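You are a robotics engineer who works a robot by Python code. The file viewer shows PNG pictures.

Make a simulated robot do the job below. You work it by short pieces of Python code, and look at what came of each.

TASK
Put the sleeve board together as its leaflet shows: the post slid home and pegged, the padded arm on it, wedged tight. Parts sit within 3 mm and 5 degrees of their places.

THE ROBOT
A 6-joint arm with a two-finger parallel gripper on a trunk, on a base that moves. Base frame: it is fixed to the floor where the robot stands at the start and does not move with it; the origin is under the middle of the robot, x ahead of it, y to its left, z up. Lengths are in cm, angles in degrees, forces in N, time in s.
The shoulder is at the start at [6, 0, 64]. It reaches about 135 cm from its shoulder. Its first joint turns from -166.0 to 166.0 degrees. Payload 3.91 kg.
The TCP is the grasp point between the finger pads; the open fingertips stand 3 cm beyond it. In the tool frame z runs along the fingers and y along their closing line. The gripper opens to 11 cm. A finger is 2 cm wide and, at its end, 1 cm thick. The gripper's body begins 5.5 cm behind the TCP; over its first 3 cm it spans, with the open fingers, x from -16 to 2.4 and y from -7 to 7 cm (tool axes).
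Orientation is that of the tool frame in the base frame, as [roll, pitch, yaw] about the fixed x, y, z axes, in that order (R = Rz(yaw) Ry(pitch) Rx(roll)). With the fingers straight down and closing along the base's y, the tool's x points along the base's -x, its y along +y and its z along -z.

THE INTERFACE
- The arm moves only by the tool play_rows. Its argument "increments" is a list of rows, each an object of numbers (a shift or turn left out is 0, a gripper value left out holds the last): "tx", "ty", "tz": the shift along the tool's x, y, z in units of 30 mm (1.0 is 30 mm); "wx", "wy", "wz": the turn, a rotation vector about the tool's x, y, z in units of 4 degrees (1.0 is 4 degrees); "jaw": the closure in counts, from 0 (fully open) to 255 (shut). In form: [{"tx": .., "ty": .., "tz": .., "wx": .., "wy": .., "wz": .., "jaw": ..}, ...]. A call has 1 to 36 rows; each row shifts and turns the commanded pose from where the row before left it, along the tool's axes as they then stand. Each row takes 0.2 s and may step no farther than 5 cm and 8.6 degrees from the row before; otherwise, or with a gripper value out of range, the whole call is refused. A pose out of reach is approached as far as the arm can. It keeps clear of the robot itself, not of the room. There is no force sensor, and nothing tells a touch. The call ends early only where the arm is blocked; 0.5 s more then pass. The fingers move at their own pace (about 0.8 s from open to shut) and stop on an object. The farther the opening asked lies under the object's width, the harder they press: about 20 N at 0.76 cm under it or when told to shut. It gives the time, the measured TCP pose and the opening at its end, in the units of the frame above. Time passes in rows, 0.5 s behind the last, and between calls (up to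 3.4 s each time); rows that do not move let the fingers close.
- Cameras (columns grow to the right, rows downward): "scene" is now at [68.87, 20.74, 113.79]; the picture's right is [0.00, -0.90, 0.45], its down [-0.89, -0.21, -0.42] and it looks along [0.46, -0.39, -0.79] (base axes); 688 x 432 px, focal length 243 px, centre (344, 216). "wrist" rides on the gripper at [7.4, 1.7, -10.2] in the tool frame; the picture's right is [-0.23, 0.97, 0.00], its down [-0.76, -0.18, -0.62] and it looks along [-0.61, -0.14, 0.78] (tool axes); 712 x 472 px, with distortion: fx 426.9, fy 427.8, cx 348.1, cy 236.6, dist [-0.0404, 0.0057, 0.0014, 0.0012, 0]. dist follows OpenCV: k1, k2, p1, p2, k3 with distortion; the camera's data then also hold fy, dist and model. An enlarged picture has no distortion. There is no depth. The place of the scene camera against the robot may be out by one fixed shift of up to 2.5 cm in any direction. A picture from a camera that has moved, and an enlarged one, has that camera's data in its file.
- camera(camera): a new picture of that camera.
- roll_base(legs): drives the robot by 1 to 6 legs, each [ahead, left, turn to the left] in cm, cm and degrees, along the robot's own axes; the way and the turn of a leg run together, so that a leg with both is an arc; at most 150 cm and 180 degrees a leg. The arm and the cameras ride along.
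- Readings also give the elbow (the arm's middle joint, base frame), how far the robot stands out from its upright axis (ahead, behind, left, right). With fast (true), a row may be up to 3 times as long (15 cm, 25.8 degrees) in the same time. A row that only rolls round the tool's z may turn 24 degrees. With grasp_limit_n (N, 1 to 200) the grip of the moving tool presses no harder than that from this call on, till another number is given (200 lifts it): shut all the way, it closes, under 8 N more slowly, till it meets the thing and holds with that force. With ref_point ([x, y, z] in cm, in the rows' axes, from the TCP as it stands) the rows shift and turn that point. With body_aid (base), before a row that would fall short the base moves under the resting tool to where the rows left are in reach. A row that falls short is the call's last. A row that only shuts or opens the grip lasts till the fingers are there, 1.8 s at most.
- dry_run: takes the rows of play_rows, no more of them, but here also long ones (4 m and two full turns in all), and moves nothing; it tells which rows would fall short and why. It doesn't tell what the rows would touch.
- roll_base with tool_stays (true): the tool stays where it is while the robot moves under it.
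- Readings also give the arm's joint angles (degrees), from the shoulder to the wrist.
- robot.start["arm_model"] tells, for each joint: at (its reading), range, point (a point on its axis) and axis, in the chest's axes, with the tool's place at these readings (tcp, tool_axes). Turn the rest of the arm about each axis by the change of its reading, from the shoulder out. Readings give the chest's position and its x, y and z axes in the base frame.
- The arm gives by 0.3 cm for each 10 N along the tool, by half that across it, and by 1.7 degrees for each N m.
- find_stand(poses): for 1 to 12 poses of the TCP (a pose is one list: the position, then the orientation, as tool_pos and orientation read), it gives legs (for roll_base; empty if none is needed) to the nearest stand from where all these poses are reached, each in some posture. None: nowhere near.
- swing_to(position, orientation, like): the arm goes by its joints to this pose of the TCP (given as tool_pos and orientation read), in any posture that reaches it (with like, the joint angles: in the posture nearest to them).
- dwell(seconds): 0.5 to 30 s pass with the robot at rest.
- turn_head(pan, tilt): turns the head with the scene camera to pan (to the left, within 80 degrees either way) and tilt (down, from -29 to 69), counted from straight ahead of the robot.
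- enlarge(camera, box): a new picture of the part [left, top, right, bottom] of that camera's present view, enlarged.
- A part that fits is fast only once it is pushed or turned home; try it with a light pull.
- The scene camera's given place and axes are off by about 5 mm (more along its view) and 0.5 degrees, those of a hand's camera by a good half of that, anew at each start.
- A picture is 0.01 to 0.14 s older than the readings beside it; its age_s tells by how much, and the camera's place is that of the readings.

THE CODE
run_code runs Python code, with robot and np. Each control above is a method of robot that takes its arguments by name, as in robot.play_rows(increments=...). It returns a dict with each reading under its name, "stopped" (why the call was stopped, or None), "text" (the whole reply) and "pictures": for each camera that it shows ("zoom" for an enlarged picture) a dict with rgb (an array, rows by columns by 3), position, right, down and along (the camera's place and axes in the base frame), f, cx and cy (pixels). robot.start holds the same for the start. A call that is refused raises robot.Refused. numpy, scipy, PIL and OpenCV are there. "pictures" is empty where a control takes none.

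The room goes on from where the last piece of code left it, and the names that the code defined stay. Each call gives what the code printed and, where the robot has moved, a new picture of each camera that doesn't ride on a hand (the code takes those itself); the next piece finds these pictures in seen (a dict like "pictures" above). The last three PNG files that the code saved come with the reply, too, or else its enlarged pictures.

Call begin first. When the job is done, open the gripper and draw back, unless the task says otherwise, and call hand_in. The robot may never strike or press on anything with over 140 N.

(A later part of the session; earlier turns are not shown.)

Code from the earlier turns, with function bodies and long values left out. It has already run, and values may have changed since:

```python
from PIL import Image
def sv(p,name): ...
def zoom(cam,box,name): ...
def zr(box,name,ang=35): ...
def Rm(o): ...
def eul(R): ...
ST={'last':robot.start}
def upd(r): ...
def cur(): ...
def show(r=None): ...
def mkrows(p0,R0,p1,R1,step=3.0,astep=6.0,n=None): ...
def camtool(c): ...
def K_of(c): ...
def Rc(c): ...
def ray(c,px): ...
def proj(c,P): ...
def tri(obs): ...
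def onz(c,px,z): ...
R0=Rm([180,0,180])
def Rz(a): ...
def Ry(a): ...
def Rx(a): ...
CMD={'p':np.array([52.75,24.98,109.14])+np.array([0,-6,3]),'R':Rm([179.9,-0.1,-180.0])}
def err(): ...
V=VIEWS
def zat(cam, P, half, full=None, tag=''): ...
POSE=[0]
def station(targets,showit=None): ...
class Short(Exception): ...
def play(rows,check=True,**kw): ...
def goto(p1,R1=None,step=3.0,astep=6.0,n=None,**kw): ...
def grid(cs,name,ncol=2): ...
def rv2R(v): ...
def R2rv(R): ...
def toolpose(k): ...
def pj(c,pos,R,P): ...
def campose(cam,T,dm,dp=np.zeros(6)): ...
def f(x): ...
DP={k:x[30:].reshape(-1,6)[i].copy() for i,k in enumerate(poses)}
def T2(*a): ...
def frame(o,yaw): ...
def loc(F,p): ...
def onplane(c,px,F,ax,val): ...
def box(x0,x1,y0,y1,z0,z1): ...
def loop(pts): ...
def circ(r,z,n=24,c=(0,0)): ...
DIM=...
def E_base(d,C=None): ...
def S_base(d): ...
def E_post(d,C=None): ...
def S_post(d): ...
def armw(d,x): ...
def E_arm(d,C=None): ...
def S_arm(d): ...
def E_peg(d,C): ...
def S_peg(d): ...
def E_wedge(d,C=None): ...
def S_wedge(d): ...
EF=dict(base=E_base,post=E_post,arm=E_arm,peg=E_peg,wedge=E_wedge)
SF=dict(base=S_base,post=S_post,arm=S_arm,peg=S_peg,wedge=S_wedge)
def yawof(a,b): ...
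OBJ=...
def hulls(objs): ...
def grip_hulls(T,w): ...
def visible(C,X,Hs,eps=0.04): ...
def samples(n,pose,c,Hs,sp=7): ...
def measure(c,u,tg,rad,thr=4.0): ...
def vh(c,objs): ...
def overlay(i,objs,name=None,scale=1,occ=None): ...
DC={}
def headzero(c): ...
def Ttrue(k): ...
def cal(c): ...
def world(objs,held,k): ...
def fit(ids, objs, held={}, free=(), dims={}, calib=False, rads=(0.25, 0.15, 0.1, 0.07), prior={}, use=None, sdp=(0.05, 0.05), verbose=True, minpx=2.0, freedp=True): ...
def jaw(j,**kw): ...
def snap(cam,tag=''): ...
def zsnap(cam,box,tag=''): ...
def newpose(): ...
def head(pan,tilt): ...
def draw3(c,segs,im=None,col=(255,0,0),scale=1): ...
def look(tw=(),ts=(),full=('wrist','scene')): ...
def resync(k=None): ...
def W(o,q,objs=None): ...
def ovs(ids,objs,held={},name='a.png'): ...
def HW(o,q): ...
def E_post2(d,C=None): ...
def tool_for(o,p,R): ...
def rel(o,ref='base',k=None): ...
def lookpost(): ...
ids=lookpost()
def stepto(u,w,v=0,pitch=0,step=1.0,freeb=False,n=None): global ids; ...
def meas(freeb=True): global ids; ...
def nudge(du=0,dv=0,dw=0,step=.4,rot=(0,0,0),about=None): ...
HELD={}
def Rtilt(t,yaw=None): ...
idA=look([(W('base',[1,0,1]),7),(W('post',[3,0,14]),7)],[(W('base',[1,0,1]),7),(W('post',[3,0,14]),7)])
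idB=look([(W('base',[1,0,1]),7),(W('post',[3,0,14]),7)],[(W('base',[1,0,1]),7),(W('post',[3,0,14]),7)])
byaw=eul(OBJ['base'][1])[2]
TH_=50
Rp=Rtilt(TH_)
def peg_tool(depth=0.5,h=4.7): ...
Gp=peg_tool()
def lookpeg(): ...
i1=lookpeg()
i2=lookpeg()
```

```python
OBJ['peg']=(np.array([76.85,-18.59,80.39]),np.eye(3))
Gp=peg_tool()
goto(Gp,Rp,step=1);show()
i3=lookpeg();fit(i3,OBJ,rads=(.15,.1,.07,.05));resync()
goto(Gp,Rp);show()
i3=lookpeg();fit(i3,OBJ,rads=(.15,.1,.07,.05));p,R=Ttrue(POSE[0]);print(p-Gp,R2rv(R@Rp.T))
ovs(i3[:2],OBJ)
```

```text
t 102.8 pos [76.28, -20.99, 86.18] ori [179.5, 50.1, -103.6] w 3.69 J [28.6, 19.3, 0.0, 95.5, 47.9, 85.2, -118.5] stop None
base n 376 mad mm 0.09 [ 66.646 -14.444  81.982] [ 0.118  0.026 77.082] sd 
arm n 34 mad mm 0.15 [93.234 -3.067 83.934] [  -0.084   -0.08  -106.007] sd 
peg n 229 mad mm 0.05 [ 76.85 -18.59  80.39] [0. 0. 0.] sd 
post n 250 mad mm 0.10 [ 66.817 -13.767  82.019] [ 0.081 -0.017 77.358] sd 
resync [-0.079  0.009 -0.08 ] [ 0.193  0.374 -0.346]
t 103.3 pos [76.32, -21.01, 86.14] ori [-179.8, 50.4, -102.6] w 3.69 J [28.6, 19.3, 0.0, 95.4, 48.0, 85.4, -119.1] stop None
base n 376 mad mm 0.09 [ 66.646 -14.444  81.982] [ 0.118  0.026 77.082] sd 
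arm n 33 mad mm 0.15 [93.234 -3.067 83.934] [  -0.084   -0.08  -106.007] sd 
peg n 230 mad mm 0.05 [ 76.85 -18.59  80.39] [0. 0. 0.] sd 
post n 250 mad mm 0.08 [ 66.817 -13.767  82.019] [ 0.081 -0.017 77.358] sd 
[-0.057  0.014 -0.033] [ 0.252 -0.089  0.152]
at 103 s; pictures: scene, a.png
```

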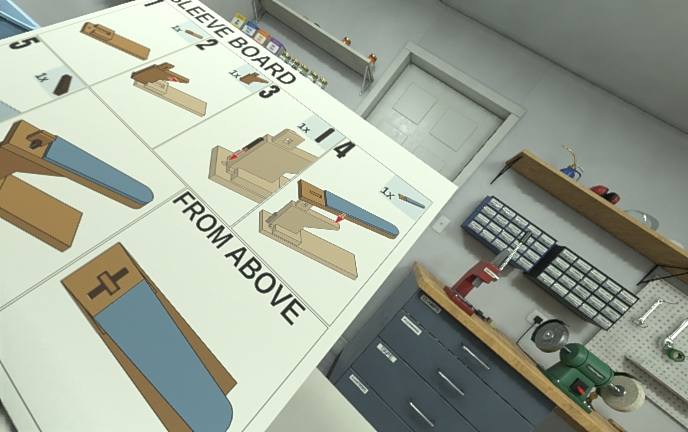

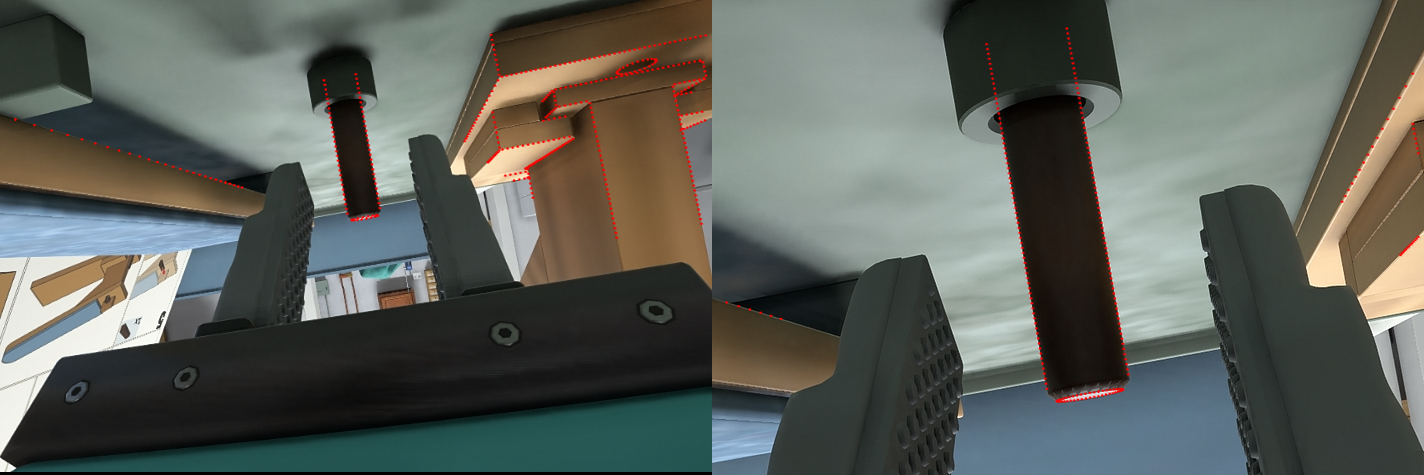

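```python
resync();p,R=Ttrue(POSE[0]);pp,pR=OBJ['peg'];H0=(R.T@(pp-p),R.T@pR);print(H0[0],eul(H0[1]))
jaw(215);show();jaw(255,grasp_limit_n=14);show()
HELD={'peg':H0};PEG0=OBJ.pop('peg')
def lookpeg():
    return look([(HW('peg',[0,0,2.5]),5),(W('base',[0,0,1]),8)],full=('wrist',))
i4=lookpeg();fit(i4,OBJ,HELD,free=['peg'],prior=dict(peg=[.1,.1,.1,1,1,1]),rads=(.12,.08,.05));print(world({},HELD,POSE[0])['peg'])
ovs(i4[:2],OBJ,HELD)
```

```text
resync [-0.057  0.014 -0.033] [ 0.252 -0.089  0.152]
[ 2.923 -0.062  5.602] [130.444  -9.804 -98.218]
t 103.8 pos [76.31, -21.0, 86.1] ori [-179.9, 50.4, -102.6] w 1.7 J [28.6, 19.3, 0.0, 95.4, 48.0, 85.4, -119.1] stop None
t 104.6 pos [76.28, -21.03, 86.15] ori [-179.6, 50.2, -102.4] w 1.11 J [28.6, 19.2, 0.0, 95.5, 47.9, 85.3, -119.2] stop None
base n 566 mad mm 0.07 [ 66.646 -14.444  81.982] [ 0.118  0.026 77.082] sd 
arm n 55 mad mm 0.15 [93.234 -3.067 83.934] [  -0.084   -0.08  -106.007] sd 
post n 273 mad mm 0.10 [ 66.817 -13.767  82.019] [ 0.081 -0.017 77.358] sd 
peg n 97 mad mm 0.05 [ 3.007 -0.043  5.529] [126.918  -9.961 -98.002] sd [0.035 0.012 0.049 0.827 0.393 0.644]
(array([ 76.786, -18.694,  80.427]), array([[ 1.   , -0.   , -0.001],
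       [ 0.   ,  0.998,  0.062],
       [ 0.001, -0.062,  0.998]]))
at 105 s; pictures: scene, a.png
```

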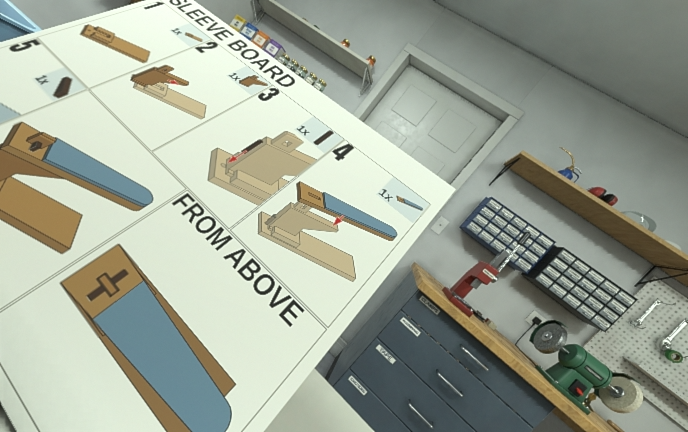

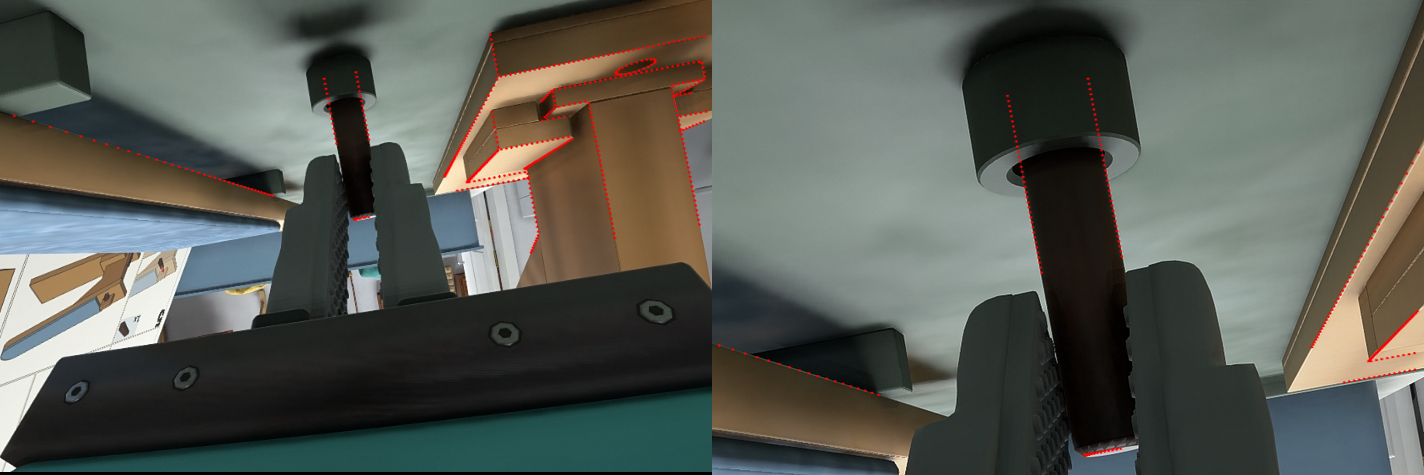

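```python
goto(CMD['p']+[0,0,2],step=.5);goto(CMD['p']+Rz(byaw)@[-6,0,8],step=2);show()
head(0,26);print(ST['last']['head pan, tilt'])
def lookpeg2(): return look([(HW('peg',[0,0,2.5]),4.5)],[(HW('peg',[0,0,0.5]),3)])
i5=lookpeg2()
_Epeg=E_peg
def E_peg2(d,C):
    return _Epeg(d,C)+circ(d['r'],d['ch']+.03,16)
EF['peg']=E_peg2
HELD={'peg':H0}
ovs(i5,OBJ,HELD)
```

```text
t 107.2 pos [74.82, -26.88, 96.47] ori [-179.7, 49.9, -102.5] w 1.11 J [32.9, 18.4, 0.0, 85.6, 46.4, 95.5, -114.1] stop None
[0.0, 26.1]
at 109 s; pictures: scene, a.png
```

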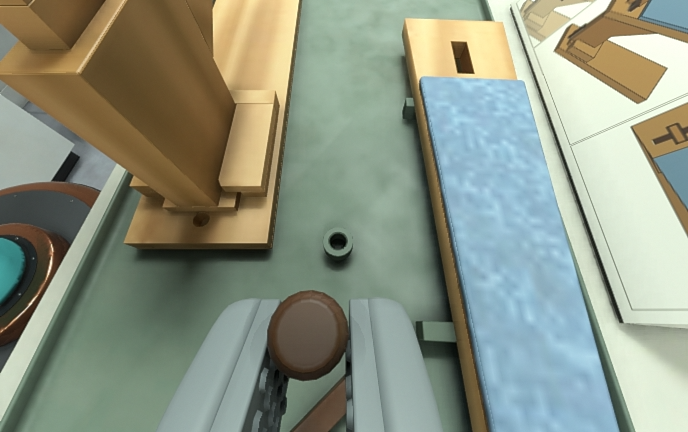

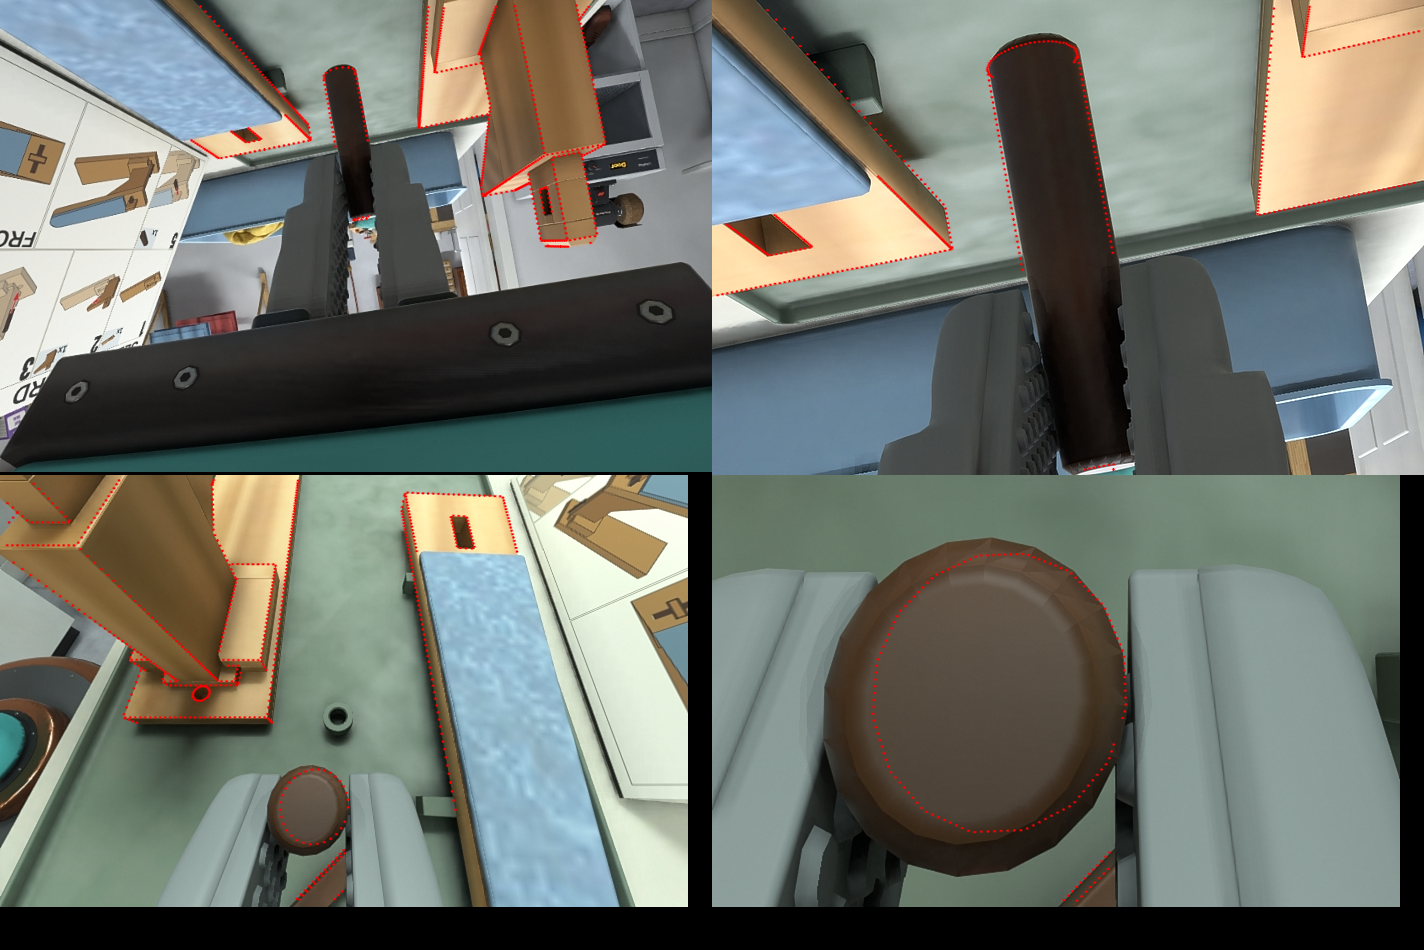

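```python
DIM['peg']['ch']=0.15
def E_peg3(d,C):
    E=_Epeg(d,C)[:2]
    if C[2]>d['L'] and np.hypot(C[0],C[1])<0.4*(C[2]-d['L']): return E+circ(d['r'],d['L']-d['ch'],16)
    return E+circ(d['r']-d['ch']+.01,0.01,16)+circ(d['r']-d['ch']+.01,d['L'],16)
def S_peg3(d): return [np.array([[(rr-.0)*np.cos(a),(rr-.0)*np.sin(a),z] for a in np.arange(16)*np.pi/8 for rr,z in((d['r']-d['ch'],0),(d['r'],d['ch']),(d['r'],d['L']-d['ch']),(d['r']-d['ch'],d['L']))])]
EF['peg']=E_peg3;SF['peg']=S_peg3
HELD={'peg':H0}
fit(i5,OBJ,HELD,free=['peg'],prior=dict(peg=[.1,.1,.1,1,1,1]),rads=(.12,.08,.05));print(world({},HELD,POSE[0])['peg'],DC[POSE[0]])
q,Q=HELD['peg'];print(q-H0[0],Q[:,2],H0[1][:,2], 'angle',np.degrees(np.arccos(Q[:,2]@H0[1][:,2])))
resync()
ovs(i5,OBJ,HELD)
head(-80,0)
```

```text
base n 356 mad mm 0.12 [ 66.646 -14.444  81.982] [ 0.118  0.026 77.082] sd 
arm n 367 mad mm 0.13 [93.234 -3.067 83.934] [  -0.084   -0.08  -106.007] sd 
post n 346 mad mm 0.13 [ 66.817 -13.767  82.019] [ 0.081 -0.017 77.358] sd 
peg n 228 mad mm 0.04 [ 2.983 -0.018  5.499] [129.591  -9.616 -98.044] sd [0.007 0.005 0.013 0.593 0.204 0.483]
wedge n 30 mad mm 0.25 [ 76.579 -27.599  80.44 ] [   0.617    1.153 -151.589] sd 
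(array([ 75.397, -24.567,  90.623]), array([[ 1.   ,  0.003,  0.001],
       [-0.003,  1.   ,  0.019],
       [-0.001, -0.019,  1.   ]])) [ 0.045 -0.026 -0.004  0.138  0.032 -0.031]
[ 0.061  0.044 -0.103] [-0.778  0.002 -0.628] [-0.769 -0.001 -0.639] angle 0.8237229840996607
resync [-0.037  0.003  0.225] [-0.265  0.033  0.077]
at 111 s; pictures: scene, a.png
```

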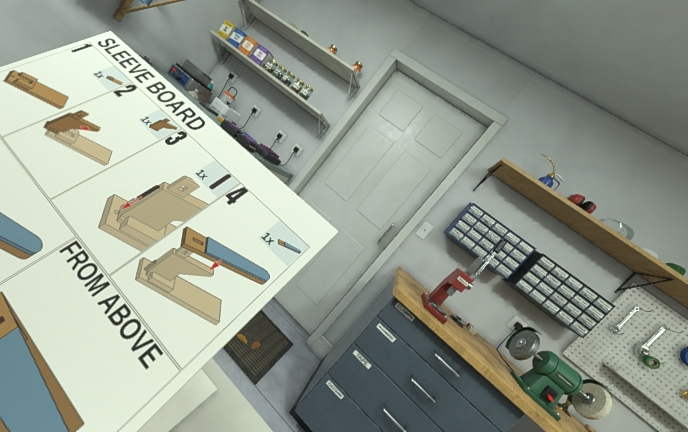

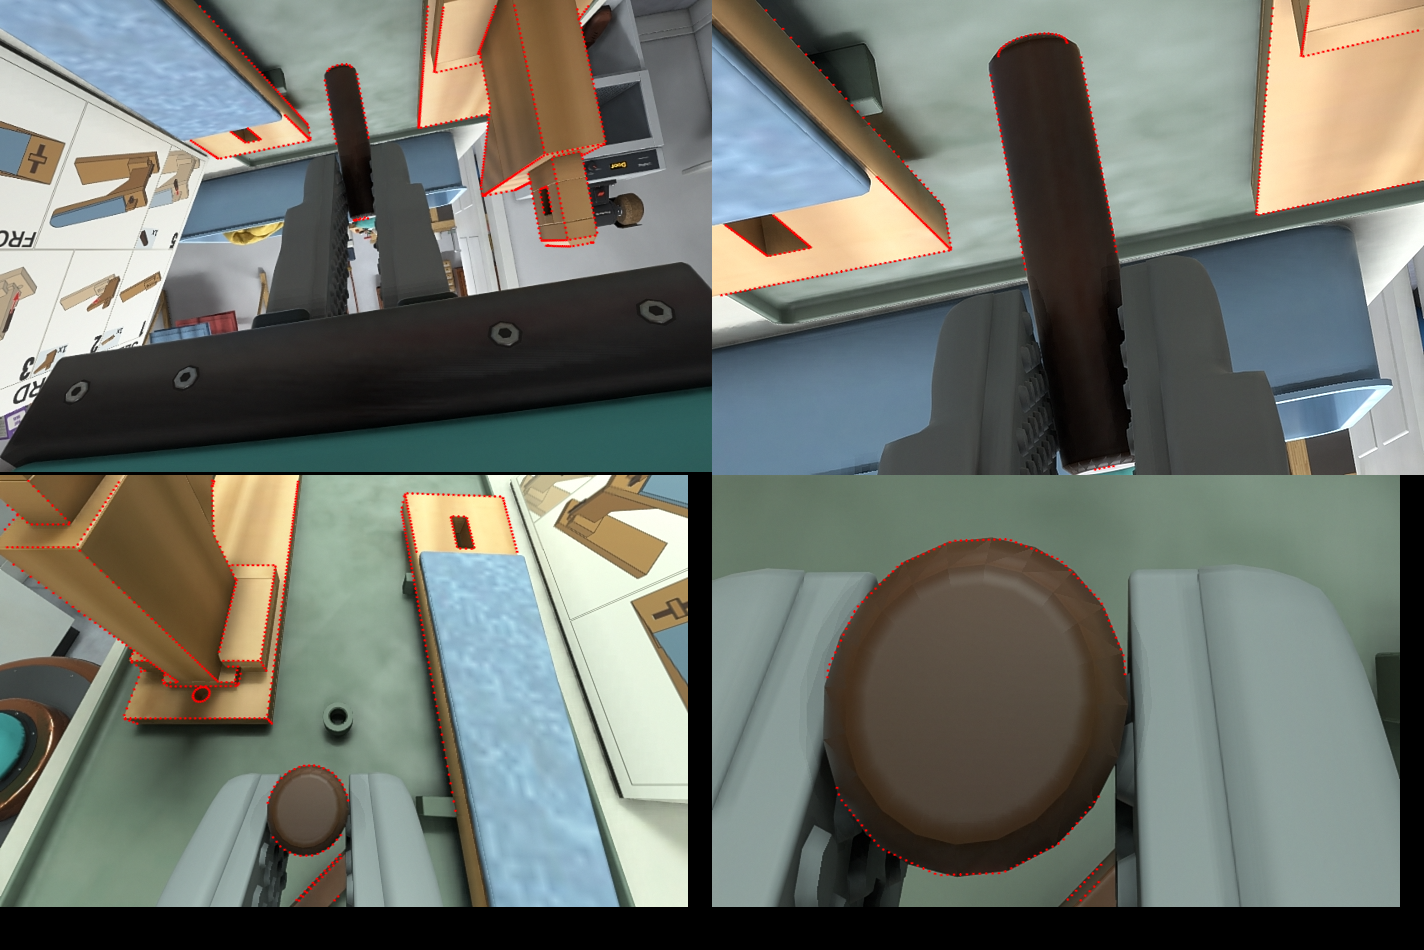

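```python
qf,Qf=HELD['peg']
mid=rv2R(R2rv(Qf@H0[1].T)*0.6)@H0[1]
HELD={'peg':(np.array([H0[0][0]+.6*(qf[0]-H0[0][0]),qf[1],H0[0][2]+.6*(qf[2]-H0[0][2])]),mid)}
def pegtool(u,v,w):
    q,Q=HELD['peg'];a=Rp@Q[:,2];z=np.array([0,0,1.]);Rt=rv2R(np.degrees(np.cross(a,z)))@Rp
    return W('base',[u,v,w])-Rt@q,Rt
def relpeg():
    p,R=world({},HELD,POSE[0])['peg'];pb,Rb=OBJ['base'];return Rb.T@(p-pb),np.degrees(Rb.T@R[:,2])[:2]
def mpeg(freeb=False):
    global ids
    ids=look([(HW('peg',[0,0,1.5]),4.5),(W('base',[0,0,1]),8)],full=('wrist',))
    fit(ids,OBJ,HELD,free=['peg']+(['base','post'] if freeb else []),prior=dict(peg=[.02,.03,.01,.1,.1,.1],base=[.1,.1,.003,.01,.01,.3],post=[.1,.1,.003,.01,.01,.3]),rads=(.15,.1,.07,.05),verbose=False)
    print('DP',DP[POSE[0]],'held',HELD['peg'][0],'REL',relpeg())
goto(*pegtool(-5,0,5),step=2)
goto(*pegtool(-0.8,0,1.5),step=1);show();mpeg();resync()
goto(*pegtool(-0.25,0,0.6),step=.4);show();mpeg();resync()
ovs(ids[1:],OBJ,HELD)
```

```text
t 114.3 pos [65.97, -17.8, 89.09] ori [-179.7, 50.7, -102.7] w 1.11 J [30.5, 8.9, 0.0, 106.8, 47.9, 86.2, -120.9] stop None
DP [ 0.059 -0.155  0.114  0.023  0.091  0.045] held [ 2.981 -0.009  5.54 ] REL (array([-0.971, -0.156,  1.358]), array([-0.027,  0.348]))
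resync [ 0.107 -0.189 -0.126] [-0.024 -0.197  0.021]
t 115.3 pos [65.89, -16.88, 88.33] ori [-179.7, 50.9, -102.6] w 1.11 J [29.9, 8.8, 0.0, 107.8, 48.2, 85.2, -121.2] stop None
DP [ 0.057 -0.137  0.013 -0.036  0.163  0.008] held [ 2.986 -0.015  5.538] REL (array([-0.173,  0.05 ,  0.578]), array([-0.034,  0.403]))
resync [-0.055  0.092 -0.022] [ 0.008 -0.203  0.055]
at 115 s; pictures: scene, a.png
```

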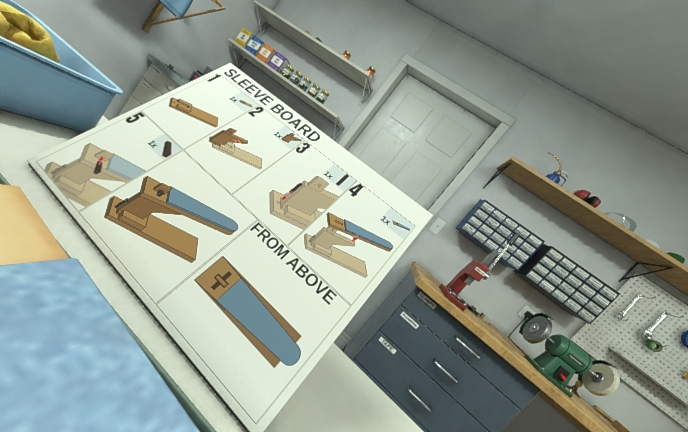

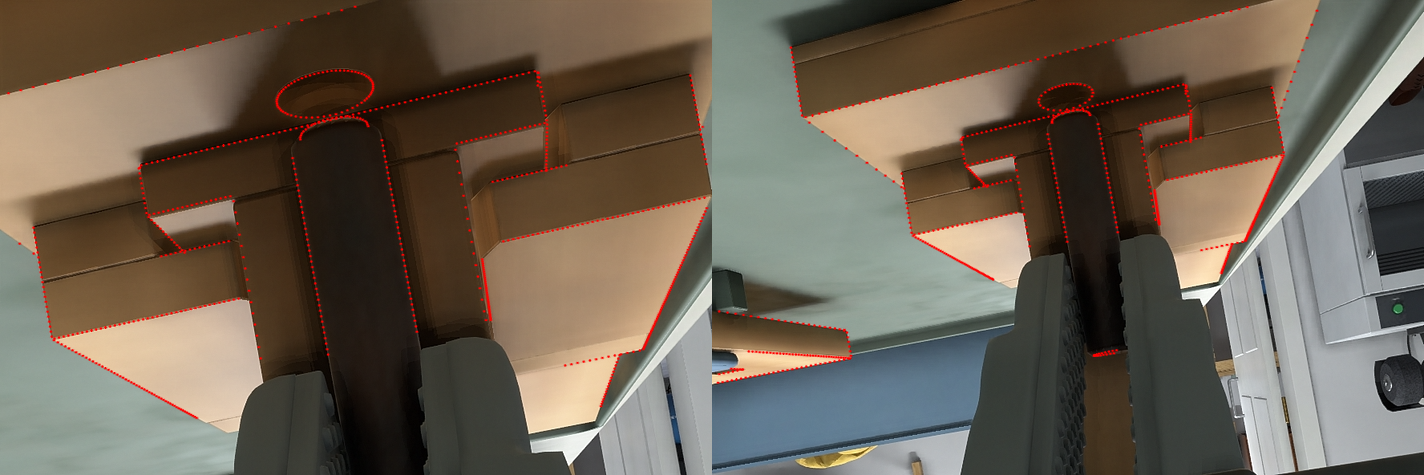

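```python
r_,a_=relpeg();nudge(-r_[0]-.02,-r_[1],.2-r_[2],step=.15);show();mpeg()
ovs(ids[1:],OBJ,HELD);sv(V[ids[1]],'b.png')
```

```text
t 116.2 pos [66.04, -16.78, 87.93] ori [-179.6, 50.8, -102.6] w 1.11 J [29.8, 8.9, 0.0, 108.0, 48.3, 84.9, -121.4] stop None
DP [ 0.031 -0.1    0.057 -0.005  0.127  0.04 ] held [ 2.981 -0.006  5.535] REL (array([-0.034,  0.033,  0.217]), array([0.039, 0.442]))
at 116 s; pictures: scene, a.png, b.png
```

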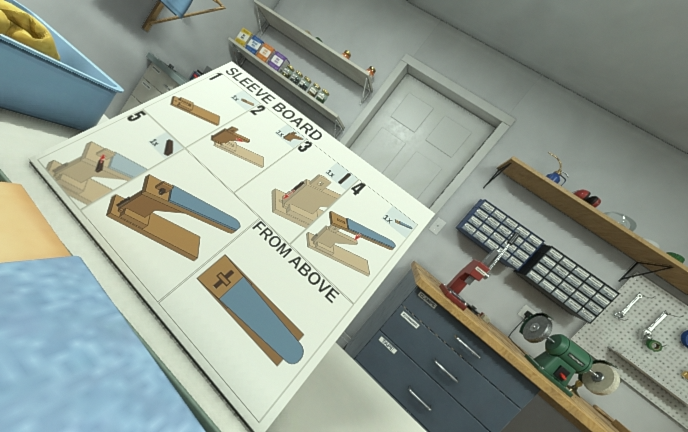

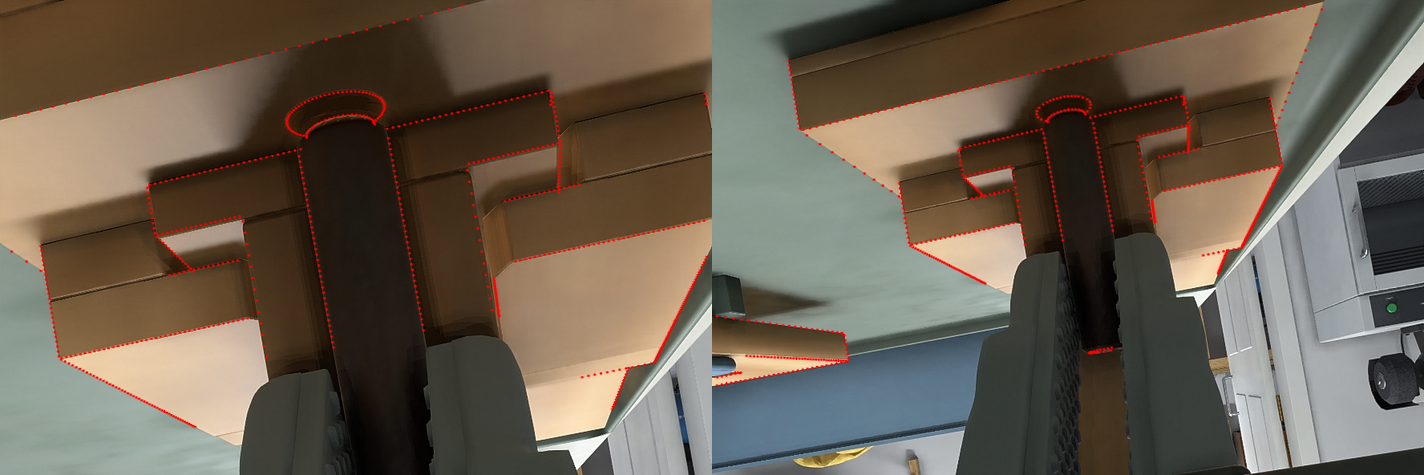

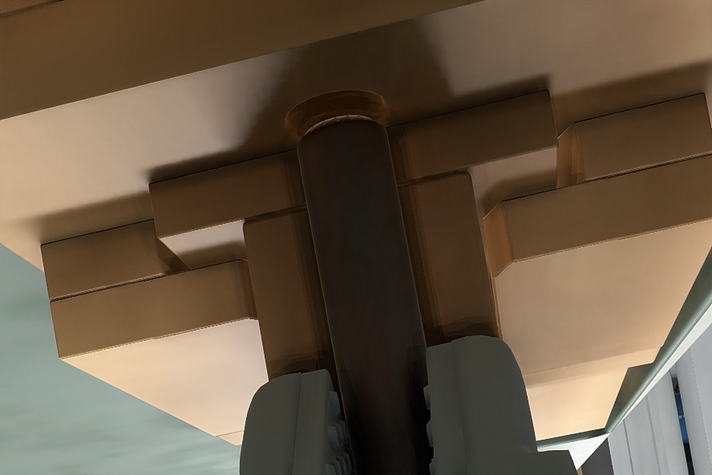

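```python
nudge(.02,-.03,-.7,step=.12);show();mpeg()
ovs(ids[1:],OBJ,HELD);sv(V[ids[1]],'b.png')
```

```text
t 117.8 pos [66.01, -16.79, 87.31] ori [-179.6, 50.7, -102.7] w 1.08 J [29.7, 9.2, 0.0, 108.4, 48.3, 84.3, -121.9] stop None
DP [ 0.021 -0.1    0.061  0.02   0.159  0.074] held [ 2.994 -0.001  5.533] REL (array([-0.003,  0.012, -0.48 ]), array([0.052, 0.467]))
at 118 s; pictures: scene, a.png, b.png
```

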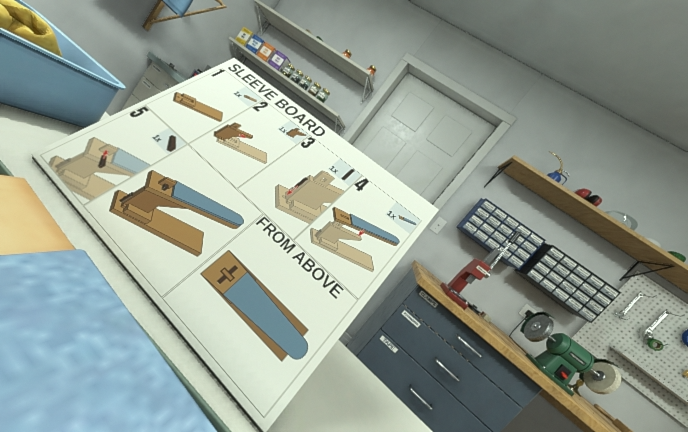

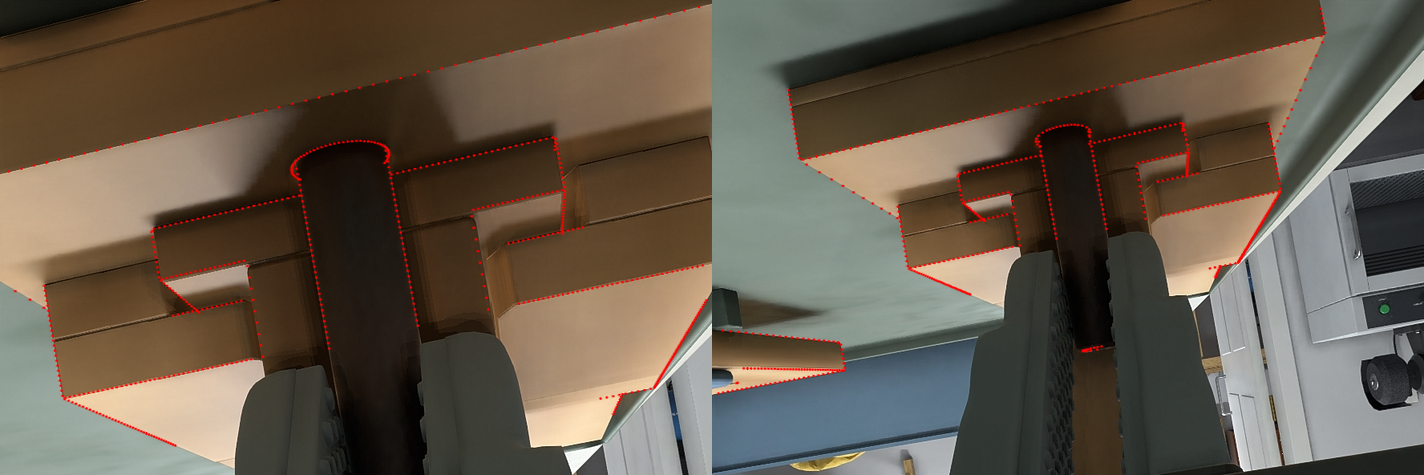

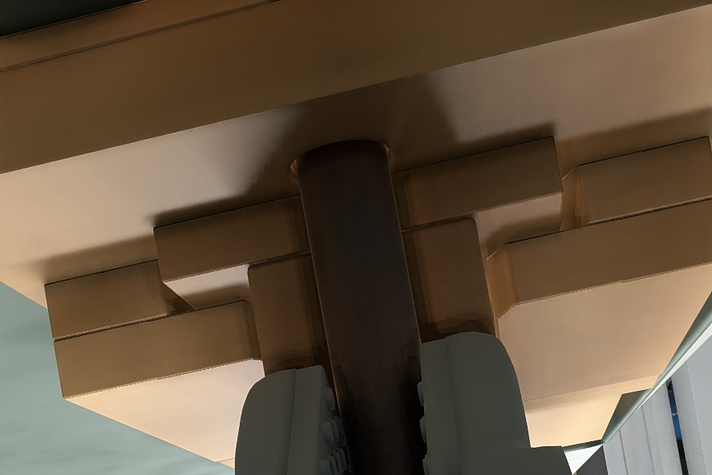

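```python
nudge(0,0,-.7,step=.12);show();mpeg()
nudge(0,0,-.25,step=.1);show();mpeg()
ovs(ids[1:],OBJ,HELD)
```

```text
t 119.1 pos [66.07, -16.83, 86.54] ori [-179.6, 51.0, -102.6] w 1.08 J [29.8, 9.5, 0.0, 108.9, 48.5, 84.0, -122.5] stop None
DP [ 0.028 -0.081  0.087 -0.045  0.085  0.023] held [3.032 0.02  5.536] REL (array([-0.069,  0.029, -1.167]), array([-0.051,  0.507]))
t 119.9 pos [66.07, -16.82, 86.52] ori [179.9, 51.1, -103.1] w 1.08 J [29.8, 9.6, 0.0, 108.8, 48.5, 84.2, -122.2] stop None
DP [ 0.032 -0.094  0.089 -0.019  0.103  0.039] held [3.037 0.007 5.533] REL (array([-0.071,  0.046, -1.18 ]), array([-0.148,  0.176]))
at 120 s; pictures: scene, a.png
```

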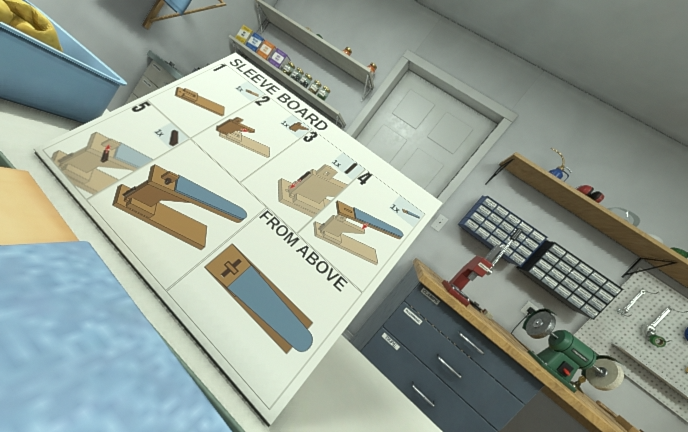

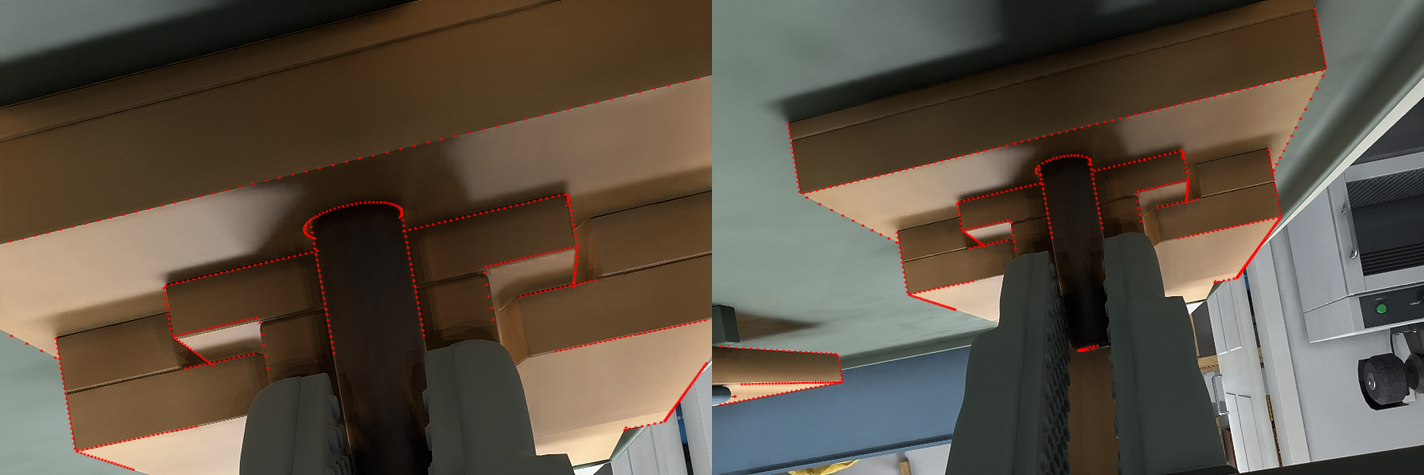

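```python
nudge(0,0,.2);jaw(205);jaw(180,grasp_limit_n=200);show()
HELD={};OBJ['peg']=(W('base',[0,0,-1.2]),np.eye(3))
nudge(-2,0,1,step=.7);nudge(-6,0,8,step=2);show()
head(0,0)
i6=look([(W('base',[0,0,2]),7)],[(W('base',[0,0,2]),7)])
EXTRA=[]
fit(i6,OBJ,free=['peg','base','post'],prior=dict(peg=[.2,.2,.2,3,3,.01],base=[.1,.1,.01,.02,.02,.3],post=[.1,.1,.01,.1,.1,.3]),rads=(.15,.1,.07,.05));resync();print(rel('peg'),rel('post'))
ovs(i6,OBJ)
```

```text
t 121.7 pos [66.01, -16.79, 86.47] ori [179.7, 50.7, -103.3] w 3.28 J [29.8, 9.5, 0.0, 108.8, 48.1, 84.0, -122.1] stop None
t 124.1 pos [64.1, -24.67, 95.37] ori [179.8, 50.6, -103.2] w 3.28 J [36.3, 9.2, 0.0, 99.4, 45.4, 94.9, -119.1] stop None
base n 859 mad mm 0.18 [ 66.611 -14.43   81.976] [ 0.107  0.029 77.057] sd [0.017 0.026 0.007 0.018 0.018 0.038]
arm n 212 mad mm 0.21 [93.234 -3.067 83.934] [  -0.084   -0.08  -106.007] sd 
post n 828 mad mm 0.12 [ 66.78  -13.739  82.018] [ 0.129  0.058 77.455] sd [0.017 0.026 0.007 0.031 0.027 0.041]
peg n 220 mad mm 0.10 [ 66.567 -14.31   80.816] [1.427 0.129 0.002] sd [0.019 0.044 0.009 0.397 0.122 0.01 ]
resync [-0.17  -0.018 -0.168] [-0.087  0.412 -0.187]
(array([ 0.108,  0.068, -1.16 ]), array([  1.432,   0.018, -77.055])) (array([ 0.711, -0.01 ,  0.042]), array([0.022, 0.03 , 0.398]))
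at 126 s; pictures: scene, a.png
```

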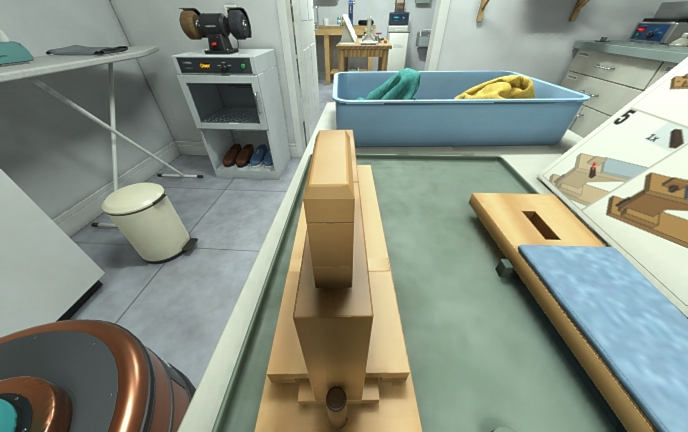

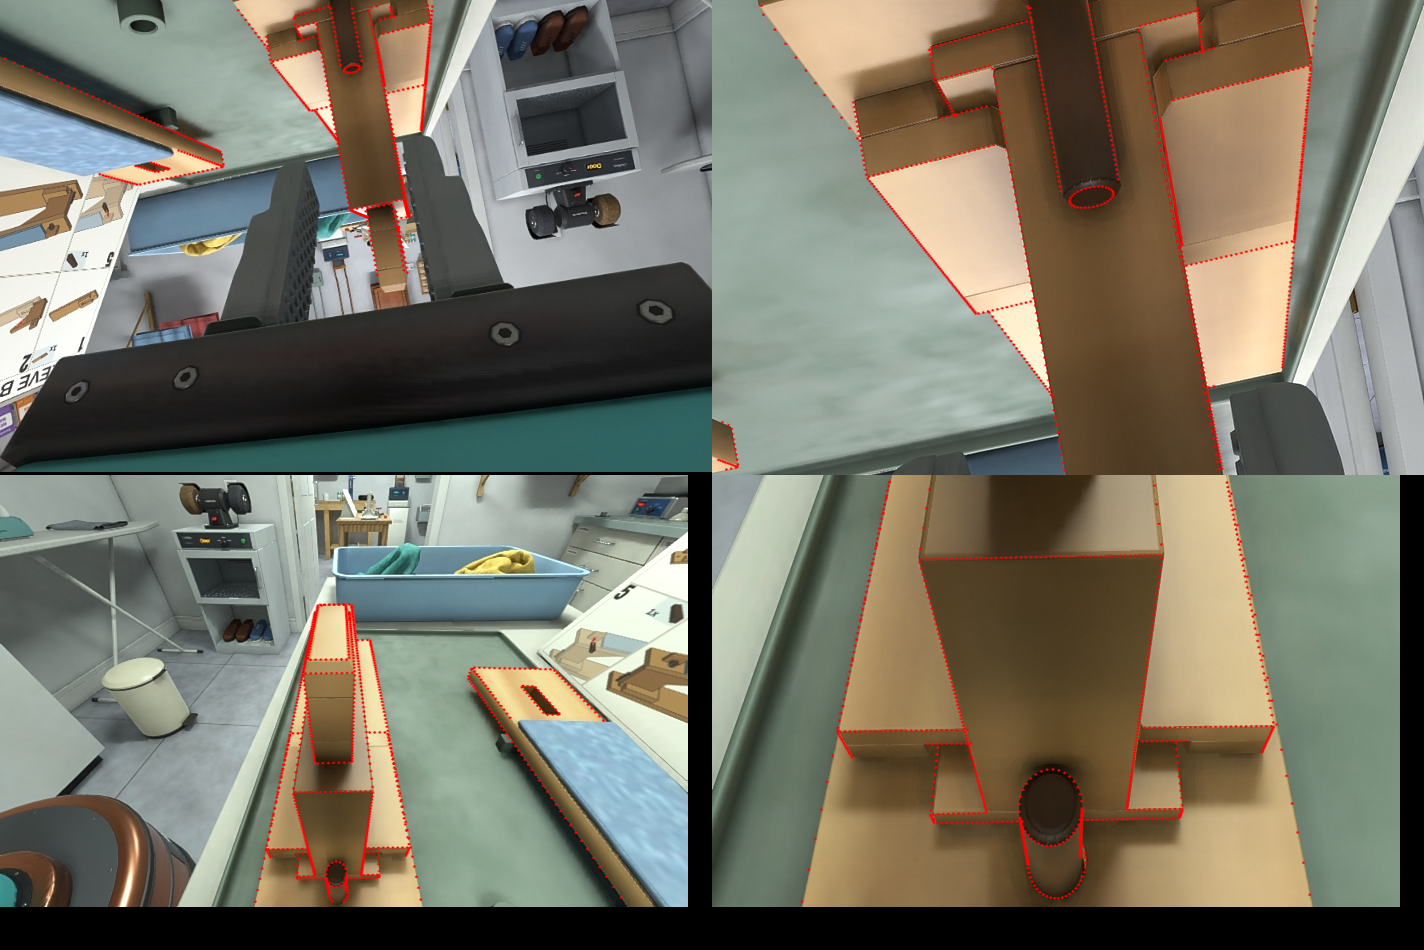

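```python
goto(W('base',[-14,12,22]),Rtilt(20));
head(-80,0)
goto(W('base',[-6.3,22,10]),Rtilt(0),step=2.5);show()
goto(W('base',[-6.3,22,4.5]),Rtilt(0),step=2);show()
HC=W('post',[3.8,0,DIM['post']['H']+2.5])
i7=look([],[(HC,3.2)],full=('scene',))
fit(i7,OBJ,rads=(.15,.1,.07,.05),use=['post','base'])
c=cal(V[i7[-1]]);print(loc(OBJ['post'],c['position']))
sv(V[i7[0]],'a.png');sv(V[i7[-1]],'b.png')
Image.fromarray(V[64]['rgb'][40:230,180:380]).resize((800,760),Image.LANCZOS).save('c.png')
```

```text
t 131.4 pos [44.04, -15.46, 92.15] ori [-179.9, 0.2, -102.9] w 3.28 J [22.2, -17.6, 0.0, 122.0, 0.2, 75.4, -99.3] stop None
t 132.9 pos [43.91, -15.44, 86.65] ori [-179.9, 0.3, -102.9] w 3.28 J [22.4, -16.2, 0.0, 126.9, 0.4, 69.2, -99.6] stop None
post n 433 mad mm 0.12 [ 66.78  -13.739  82.018] [ 0.129  0.058 77.455] sd 
base n 65 mad mm 0.12 [ 66.611 -14.43   81.976] [ 0.107  0.029 77.057] sd 
[ 3.78   9.307 14.675]
at 133 s; pictures: scene, a.png, b.png, c.png
```

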